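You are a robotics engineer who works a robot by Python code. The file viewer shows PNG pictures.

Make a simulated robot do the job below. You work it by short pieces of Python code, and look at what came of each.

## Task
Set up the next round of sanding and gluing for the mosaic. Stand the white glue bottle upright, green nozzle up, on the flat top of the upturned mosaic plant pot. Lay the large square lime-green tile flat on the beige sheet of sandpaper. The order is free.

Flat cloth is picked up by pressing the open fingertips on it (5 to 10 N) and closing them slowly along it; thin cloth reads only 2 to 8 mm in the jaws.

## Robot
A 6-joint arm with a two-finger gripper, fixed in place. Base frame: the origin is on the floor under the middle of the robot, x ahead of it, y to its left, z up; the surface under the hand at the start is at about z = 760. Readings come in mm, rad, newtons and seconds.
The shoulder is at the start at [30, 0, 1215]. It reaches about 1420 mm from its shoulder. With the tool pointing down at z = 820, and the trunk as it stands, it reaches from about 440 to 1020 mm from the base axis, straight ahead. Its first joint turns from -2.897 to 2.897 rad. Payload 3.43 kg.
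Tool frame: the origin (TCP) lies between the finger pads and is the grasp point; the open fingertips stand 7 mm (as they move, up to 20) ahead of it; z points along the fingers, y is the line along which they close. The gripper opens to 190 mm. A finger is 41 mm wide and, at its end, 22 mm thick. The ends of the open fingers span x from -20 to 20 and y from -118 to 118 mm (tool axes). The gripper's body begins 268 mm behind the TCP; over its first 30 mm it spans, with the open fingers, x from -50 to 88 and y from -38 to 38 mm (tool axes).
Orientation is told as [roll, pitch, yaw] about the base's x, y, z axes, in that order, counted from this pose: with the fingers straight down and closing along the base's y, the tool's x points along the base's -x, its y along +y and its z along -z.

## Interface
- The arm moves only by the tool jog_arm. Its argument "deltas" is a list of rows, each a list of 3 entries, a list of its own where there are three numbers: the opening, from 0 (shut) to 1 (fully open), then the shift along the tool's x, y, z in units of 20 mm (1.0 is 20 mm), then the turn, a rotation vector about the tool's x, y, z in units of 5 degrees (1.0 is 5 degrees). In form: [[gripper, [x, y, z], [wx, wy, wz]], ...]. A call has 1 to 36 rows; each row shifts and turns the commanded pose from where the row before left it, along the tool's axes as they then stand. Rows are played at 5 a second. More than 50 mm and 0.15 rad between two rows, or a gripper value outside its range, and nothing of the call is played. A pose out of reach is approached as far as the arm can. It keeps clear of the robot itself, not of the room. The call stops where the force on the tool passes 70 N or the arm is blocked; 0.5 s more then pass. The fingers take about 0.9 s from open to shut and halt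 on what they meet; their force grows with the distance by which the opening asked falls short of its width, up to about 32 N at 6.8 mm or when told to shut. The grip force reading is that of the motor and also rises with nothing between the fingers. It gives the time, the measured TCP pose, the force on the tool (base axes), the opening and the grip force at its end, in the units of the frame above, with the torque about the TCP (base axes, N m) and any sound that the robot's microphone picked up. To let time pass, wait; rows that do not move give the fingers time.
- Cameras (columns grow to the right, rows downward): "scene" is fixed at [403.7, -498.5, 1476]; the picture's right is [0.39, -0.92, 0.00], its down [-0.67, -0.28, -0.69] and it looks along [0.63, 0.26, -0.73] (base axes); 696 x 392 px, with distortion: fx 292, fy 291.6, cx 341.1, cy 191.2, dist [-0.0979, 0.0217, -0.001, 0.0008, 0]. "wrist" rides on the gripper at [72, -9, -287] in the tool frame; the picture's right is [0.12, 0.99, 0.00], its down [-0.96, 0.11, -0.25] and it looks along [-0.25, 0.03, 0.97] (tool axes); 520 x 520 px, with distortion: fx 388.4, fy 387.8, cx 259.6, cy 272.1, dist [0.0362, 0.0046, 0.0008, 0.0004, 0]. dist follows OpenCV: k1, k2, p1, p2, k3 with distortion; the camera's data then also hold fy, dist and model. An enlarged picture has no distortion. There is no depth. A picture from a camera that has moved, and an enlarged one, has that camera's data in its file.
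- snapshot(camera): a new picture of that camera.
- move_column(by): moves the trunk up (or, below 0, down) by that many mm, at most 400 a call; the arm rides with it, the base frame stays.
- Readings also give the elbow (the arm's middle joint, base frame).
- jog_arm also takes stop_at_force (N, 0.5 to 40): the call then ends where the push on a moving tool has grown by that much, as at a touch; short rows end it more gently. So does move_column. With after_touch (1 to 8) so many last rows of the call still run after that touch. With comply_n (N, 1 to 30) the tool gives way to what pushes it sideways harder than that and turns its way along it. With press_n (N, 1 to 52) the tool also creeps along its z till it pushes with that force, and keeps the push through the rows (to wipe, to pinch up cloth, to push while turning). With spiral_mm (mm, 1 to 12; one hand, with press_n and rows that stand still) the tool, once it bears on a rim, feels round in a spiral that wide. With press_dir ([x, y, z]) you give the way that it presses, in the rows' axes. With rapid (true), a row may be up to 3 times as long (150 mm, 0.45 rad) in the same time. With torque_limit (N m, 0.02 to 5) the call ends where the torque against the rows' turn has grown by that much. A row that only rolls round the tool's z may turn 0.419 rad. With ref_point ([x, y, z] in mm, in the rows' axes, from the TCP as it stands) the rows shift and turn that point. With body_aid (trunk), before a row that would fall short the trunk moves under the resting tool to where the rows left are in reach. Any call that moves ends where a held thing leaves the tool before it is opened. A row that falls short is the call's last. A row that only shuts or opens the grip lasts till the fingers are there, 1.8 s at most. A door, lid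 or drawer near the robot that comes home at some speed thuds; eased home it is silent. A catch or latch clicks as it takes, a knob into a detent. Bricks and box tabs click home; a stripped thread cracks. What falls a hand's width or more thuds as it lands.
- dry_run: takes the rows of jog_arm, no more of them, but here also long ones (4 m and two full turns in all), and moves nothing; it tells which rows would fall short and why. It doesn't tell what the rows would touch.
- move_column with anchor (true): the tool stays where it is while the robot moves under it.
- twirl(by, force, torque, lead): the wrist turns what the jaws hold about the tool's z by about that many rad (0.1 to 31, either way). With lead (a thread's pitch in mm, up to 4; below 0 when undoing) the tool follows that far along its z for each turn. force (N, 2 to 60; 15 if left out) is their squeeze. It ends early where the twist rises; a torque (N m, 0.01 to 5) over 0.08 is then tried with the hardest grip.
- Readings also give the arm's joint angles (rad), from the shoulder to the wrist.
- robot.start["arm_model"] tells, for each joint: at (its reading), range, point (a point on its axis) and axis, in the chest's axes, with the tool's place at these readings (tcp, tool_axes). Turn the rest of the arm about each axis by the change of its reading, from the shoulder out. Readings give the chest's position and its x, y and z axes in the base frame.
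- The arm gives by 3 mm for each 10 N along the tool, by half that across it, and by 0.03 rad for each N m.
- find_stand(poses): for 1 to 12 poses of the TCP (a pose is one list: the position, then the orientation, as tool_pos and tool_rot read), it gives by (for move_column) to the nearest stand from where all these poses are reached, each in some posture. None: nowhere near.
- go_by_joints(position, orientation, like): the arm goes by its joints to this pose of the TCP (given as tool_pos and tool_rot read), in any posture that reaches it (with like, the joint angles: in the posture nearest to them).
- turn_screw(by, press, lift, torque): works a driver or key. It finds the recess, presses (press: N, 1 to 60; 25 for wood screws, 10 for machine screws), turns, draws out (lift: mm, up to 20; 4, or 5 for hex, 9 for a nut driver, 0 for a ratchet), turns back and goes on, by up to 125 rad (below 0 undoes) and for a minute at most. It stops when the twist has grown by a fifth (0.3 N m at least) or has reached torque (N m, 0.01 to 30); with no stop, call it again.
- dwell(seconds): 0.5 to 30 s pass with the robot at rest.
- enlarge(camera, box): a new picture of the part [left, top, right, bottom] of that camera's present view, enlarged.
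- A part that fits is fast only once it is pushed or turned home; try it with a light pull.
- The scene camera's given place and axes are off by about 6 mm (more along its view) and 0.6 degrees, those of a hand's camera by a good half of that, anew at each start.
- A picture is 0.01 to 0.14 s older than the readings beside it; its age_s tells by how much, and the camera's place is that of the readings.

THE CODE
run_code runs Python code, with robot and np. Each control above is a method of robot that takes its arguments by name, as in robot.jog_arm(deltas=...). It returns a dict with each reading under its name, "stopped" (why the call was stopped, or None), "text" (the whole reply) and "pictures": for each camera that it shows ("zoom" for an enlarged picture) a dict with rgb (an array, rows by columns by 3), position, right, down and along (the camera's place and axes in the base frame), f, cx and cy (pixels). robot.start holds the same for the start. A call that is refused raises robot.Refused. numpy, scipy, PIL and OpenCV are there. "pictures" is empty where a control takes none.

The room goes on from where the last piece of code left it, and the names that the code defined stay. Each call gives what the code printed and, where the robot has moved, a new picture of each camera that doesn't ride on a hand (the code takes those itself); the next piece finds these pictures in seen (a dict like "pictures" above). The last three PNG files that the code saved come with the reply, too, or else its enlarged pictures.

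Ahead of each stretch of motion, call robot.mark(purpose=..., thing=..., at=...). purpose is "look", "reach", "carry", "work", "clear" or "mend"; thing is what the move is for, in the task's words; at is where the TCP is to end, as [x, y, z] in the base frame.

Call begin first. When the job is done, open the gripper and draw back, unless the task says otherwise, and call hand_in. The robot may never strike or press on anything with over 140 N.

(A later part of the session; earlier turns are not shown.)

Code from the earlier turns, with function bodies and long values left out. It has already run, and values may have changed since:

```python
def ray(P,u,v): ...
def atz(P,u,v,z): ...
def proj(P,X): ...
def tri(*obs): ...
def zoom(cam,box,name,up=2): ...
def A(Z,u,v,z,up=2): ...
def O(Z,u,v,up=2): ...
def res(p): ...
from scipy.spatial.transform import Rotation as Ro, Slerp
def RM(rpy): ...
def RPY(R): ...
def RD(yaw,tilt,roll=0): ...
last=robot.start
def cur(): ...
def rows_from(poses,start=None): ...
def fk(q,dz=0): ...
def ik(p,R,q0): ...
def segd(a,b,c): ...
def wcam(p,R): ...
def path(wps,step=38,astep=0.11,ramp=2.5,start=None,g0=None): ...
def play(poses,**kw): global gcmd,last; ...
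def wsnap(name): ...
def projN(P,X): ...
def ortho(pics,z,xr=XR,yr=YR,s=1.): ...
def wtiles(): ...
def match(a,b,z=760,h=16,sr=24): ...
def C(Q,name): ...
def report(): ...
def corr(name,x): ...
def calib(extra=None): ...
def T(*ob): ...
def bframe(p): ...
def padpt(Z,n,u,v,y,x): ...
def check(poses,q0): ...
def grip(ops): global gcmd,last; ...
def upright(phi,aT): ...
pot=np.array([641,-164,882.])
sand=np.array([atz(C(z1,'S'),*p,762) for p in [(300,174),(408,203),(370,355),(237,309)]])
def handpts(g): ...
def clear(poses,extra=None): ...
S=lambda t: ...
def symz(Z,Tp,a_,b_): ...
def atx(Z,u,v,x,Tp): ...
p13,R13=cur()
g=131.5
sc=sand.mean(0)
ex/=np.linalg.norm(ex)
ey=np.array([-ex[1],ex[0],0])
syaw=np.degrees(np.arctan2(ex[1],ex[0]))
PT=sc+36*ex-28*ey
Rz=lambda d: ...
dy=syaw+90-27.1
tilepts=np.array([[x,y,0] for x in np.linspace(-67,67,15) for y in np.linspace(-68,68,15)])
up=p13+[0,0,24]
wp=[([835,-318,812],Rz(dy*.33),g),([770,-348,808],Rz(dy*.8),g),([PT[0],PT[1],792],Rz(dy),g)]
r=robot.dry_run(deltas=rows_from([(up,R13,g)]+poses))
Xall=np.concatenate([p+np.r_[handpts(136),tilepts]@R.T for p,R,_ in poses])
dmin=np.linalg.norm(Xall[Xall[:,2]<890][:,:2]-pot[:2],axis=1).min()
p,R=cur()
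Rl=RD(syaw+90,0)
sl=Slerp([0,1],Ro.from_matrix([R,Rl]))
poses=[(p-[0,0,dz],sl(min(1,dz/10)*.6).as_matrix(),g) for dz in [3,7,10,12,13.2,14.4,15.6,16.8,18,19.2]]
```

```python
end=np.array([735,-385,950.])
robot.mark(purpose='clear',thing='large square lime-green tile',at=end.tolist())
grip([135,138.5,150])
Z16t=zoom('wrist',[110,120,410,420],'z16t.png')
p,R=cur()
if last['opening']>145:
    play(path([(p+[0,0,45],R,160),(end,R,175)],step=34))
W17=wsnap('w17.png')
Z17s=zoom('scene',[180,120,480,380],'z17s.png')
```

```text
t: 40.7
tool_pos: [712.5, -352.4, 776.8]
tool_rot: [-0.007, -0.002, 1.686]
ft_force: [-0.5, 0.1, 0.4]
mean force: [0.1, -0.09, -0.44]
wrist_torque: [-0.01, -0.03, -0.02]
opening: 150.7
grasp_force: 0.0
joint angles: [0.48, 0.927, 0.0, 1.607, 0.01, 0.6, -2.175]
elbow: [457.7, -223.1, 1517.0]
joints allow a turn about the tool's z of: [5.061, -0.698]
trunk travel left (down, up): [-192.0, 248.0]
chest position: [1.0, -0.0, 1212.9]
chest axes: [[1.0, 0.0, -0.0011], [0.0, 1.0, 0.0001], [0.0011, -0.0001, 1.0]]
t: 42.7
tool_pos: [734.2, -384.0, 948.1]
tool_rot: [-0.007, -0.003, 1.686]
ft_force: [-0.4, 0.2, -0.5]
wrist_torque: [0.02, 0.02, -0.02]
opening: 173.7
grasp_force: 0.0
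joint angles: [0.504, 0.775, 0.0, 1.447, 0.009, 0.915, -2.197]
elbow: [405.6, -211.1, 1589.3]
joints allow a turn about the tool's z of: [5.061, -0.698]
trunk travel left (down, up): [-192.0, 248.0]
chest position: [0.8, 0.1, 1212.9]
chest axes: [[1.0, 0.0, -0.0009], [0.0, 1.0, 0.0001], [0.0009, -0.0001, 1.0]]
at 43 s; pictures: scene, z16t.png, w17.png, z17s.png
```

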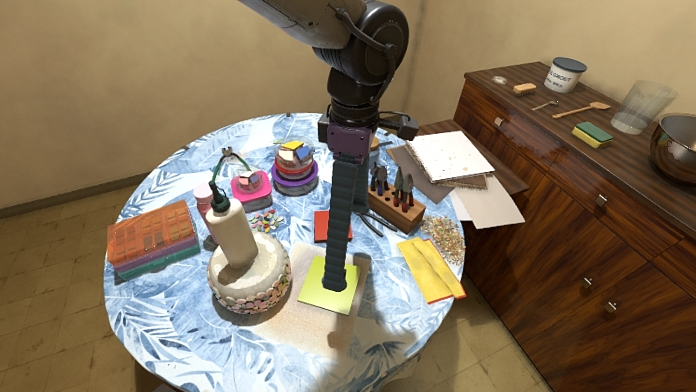

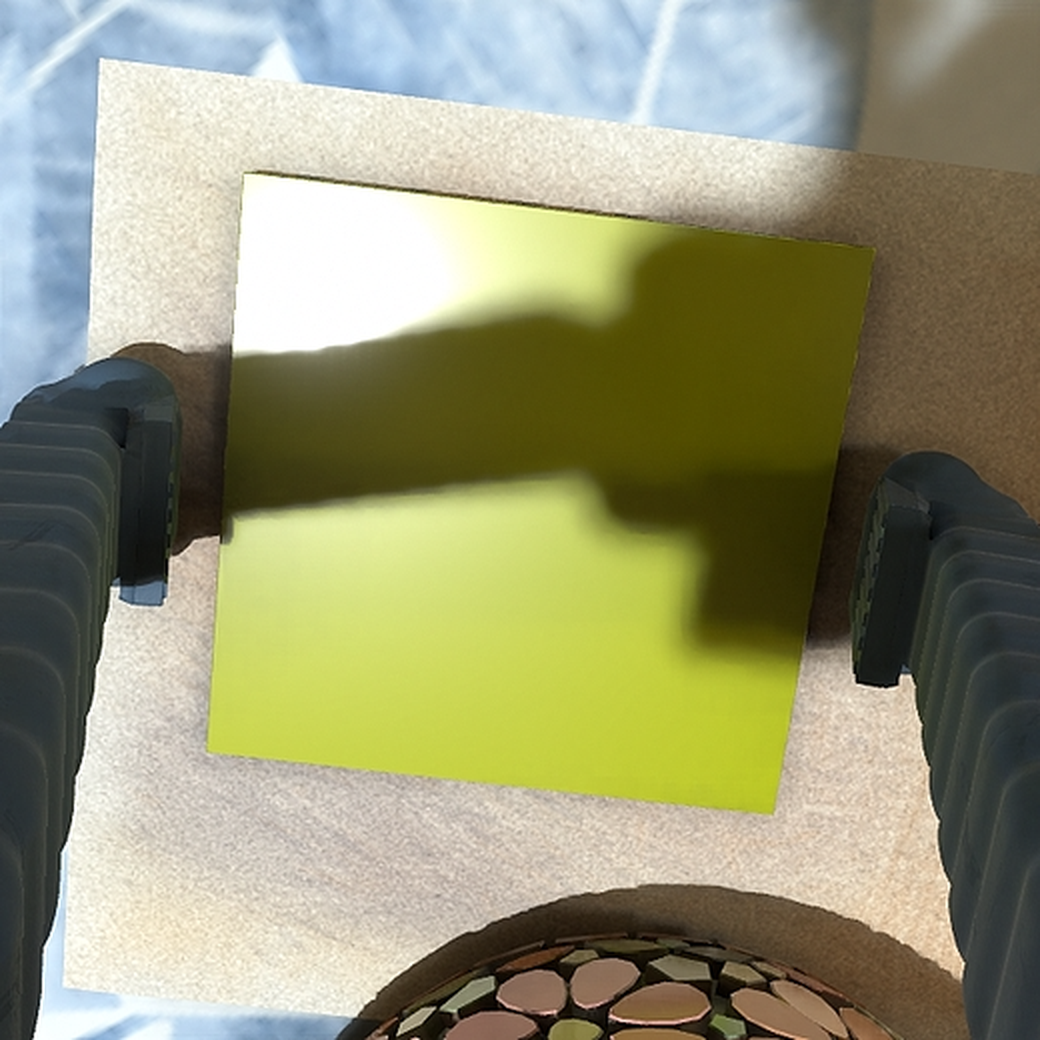

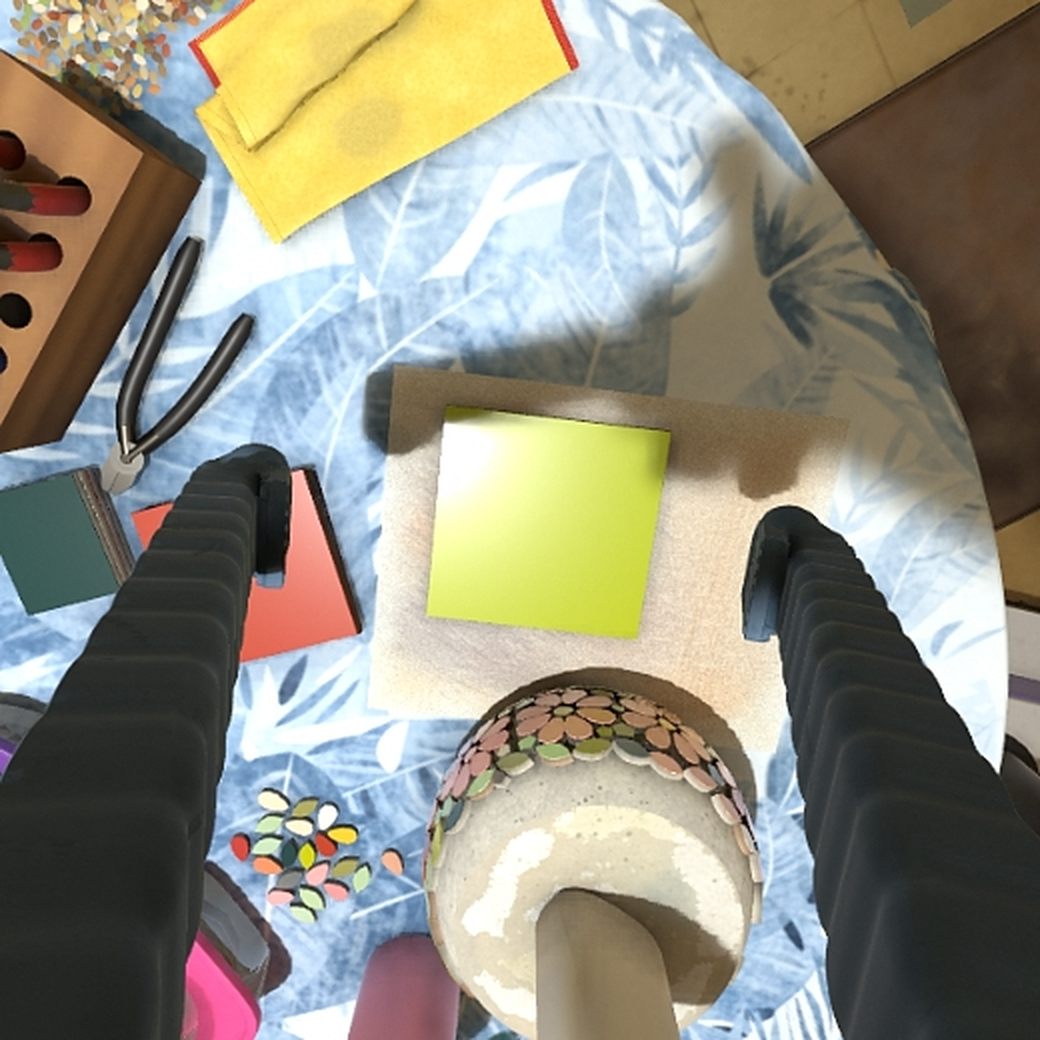

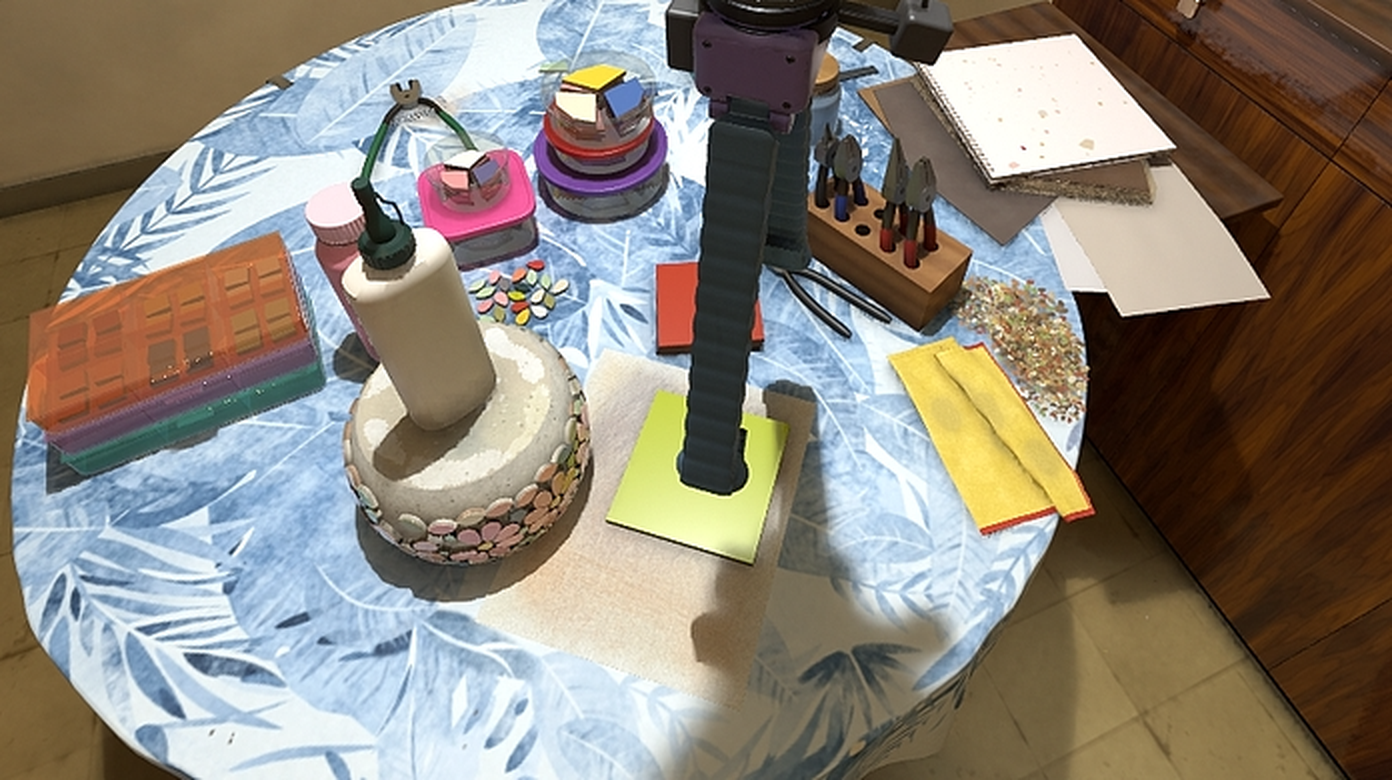

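Request:
hand_in()

```text
Handed in.
```

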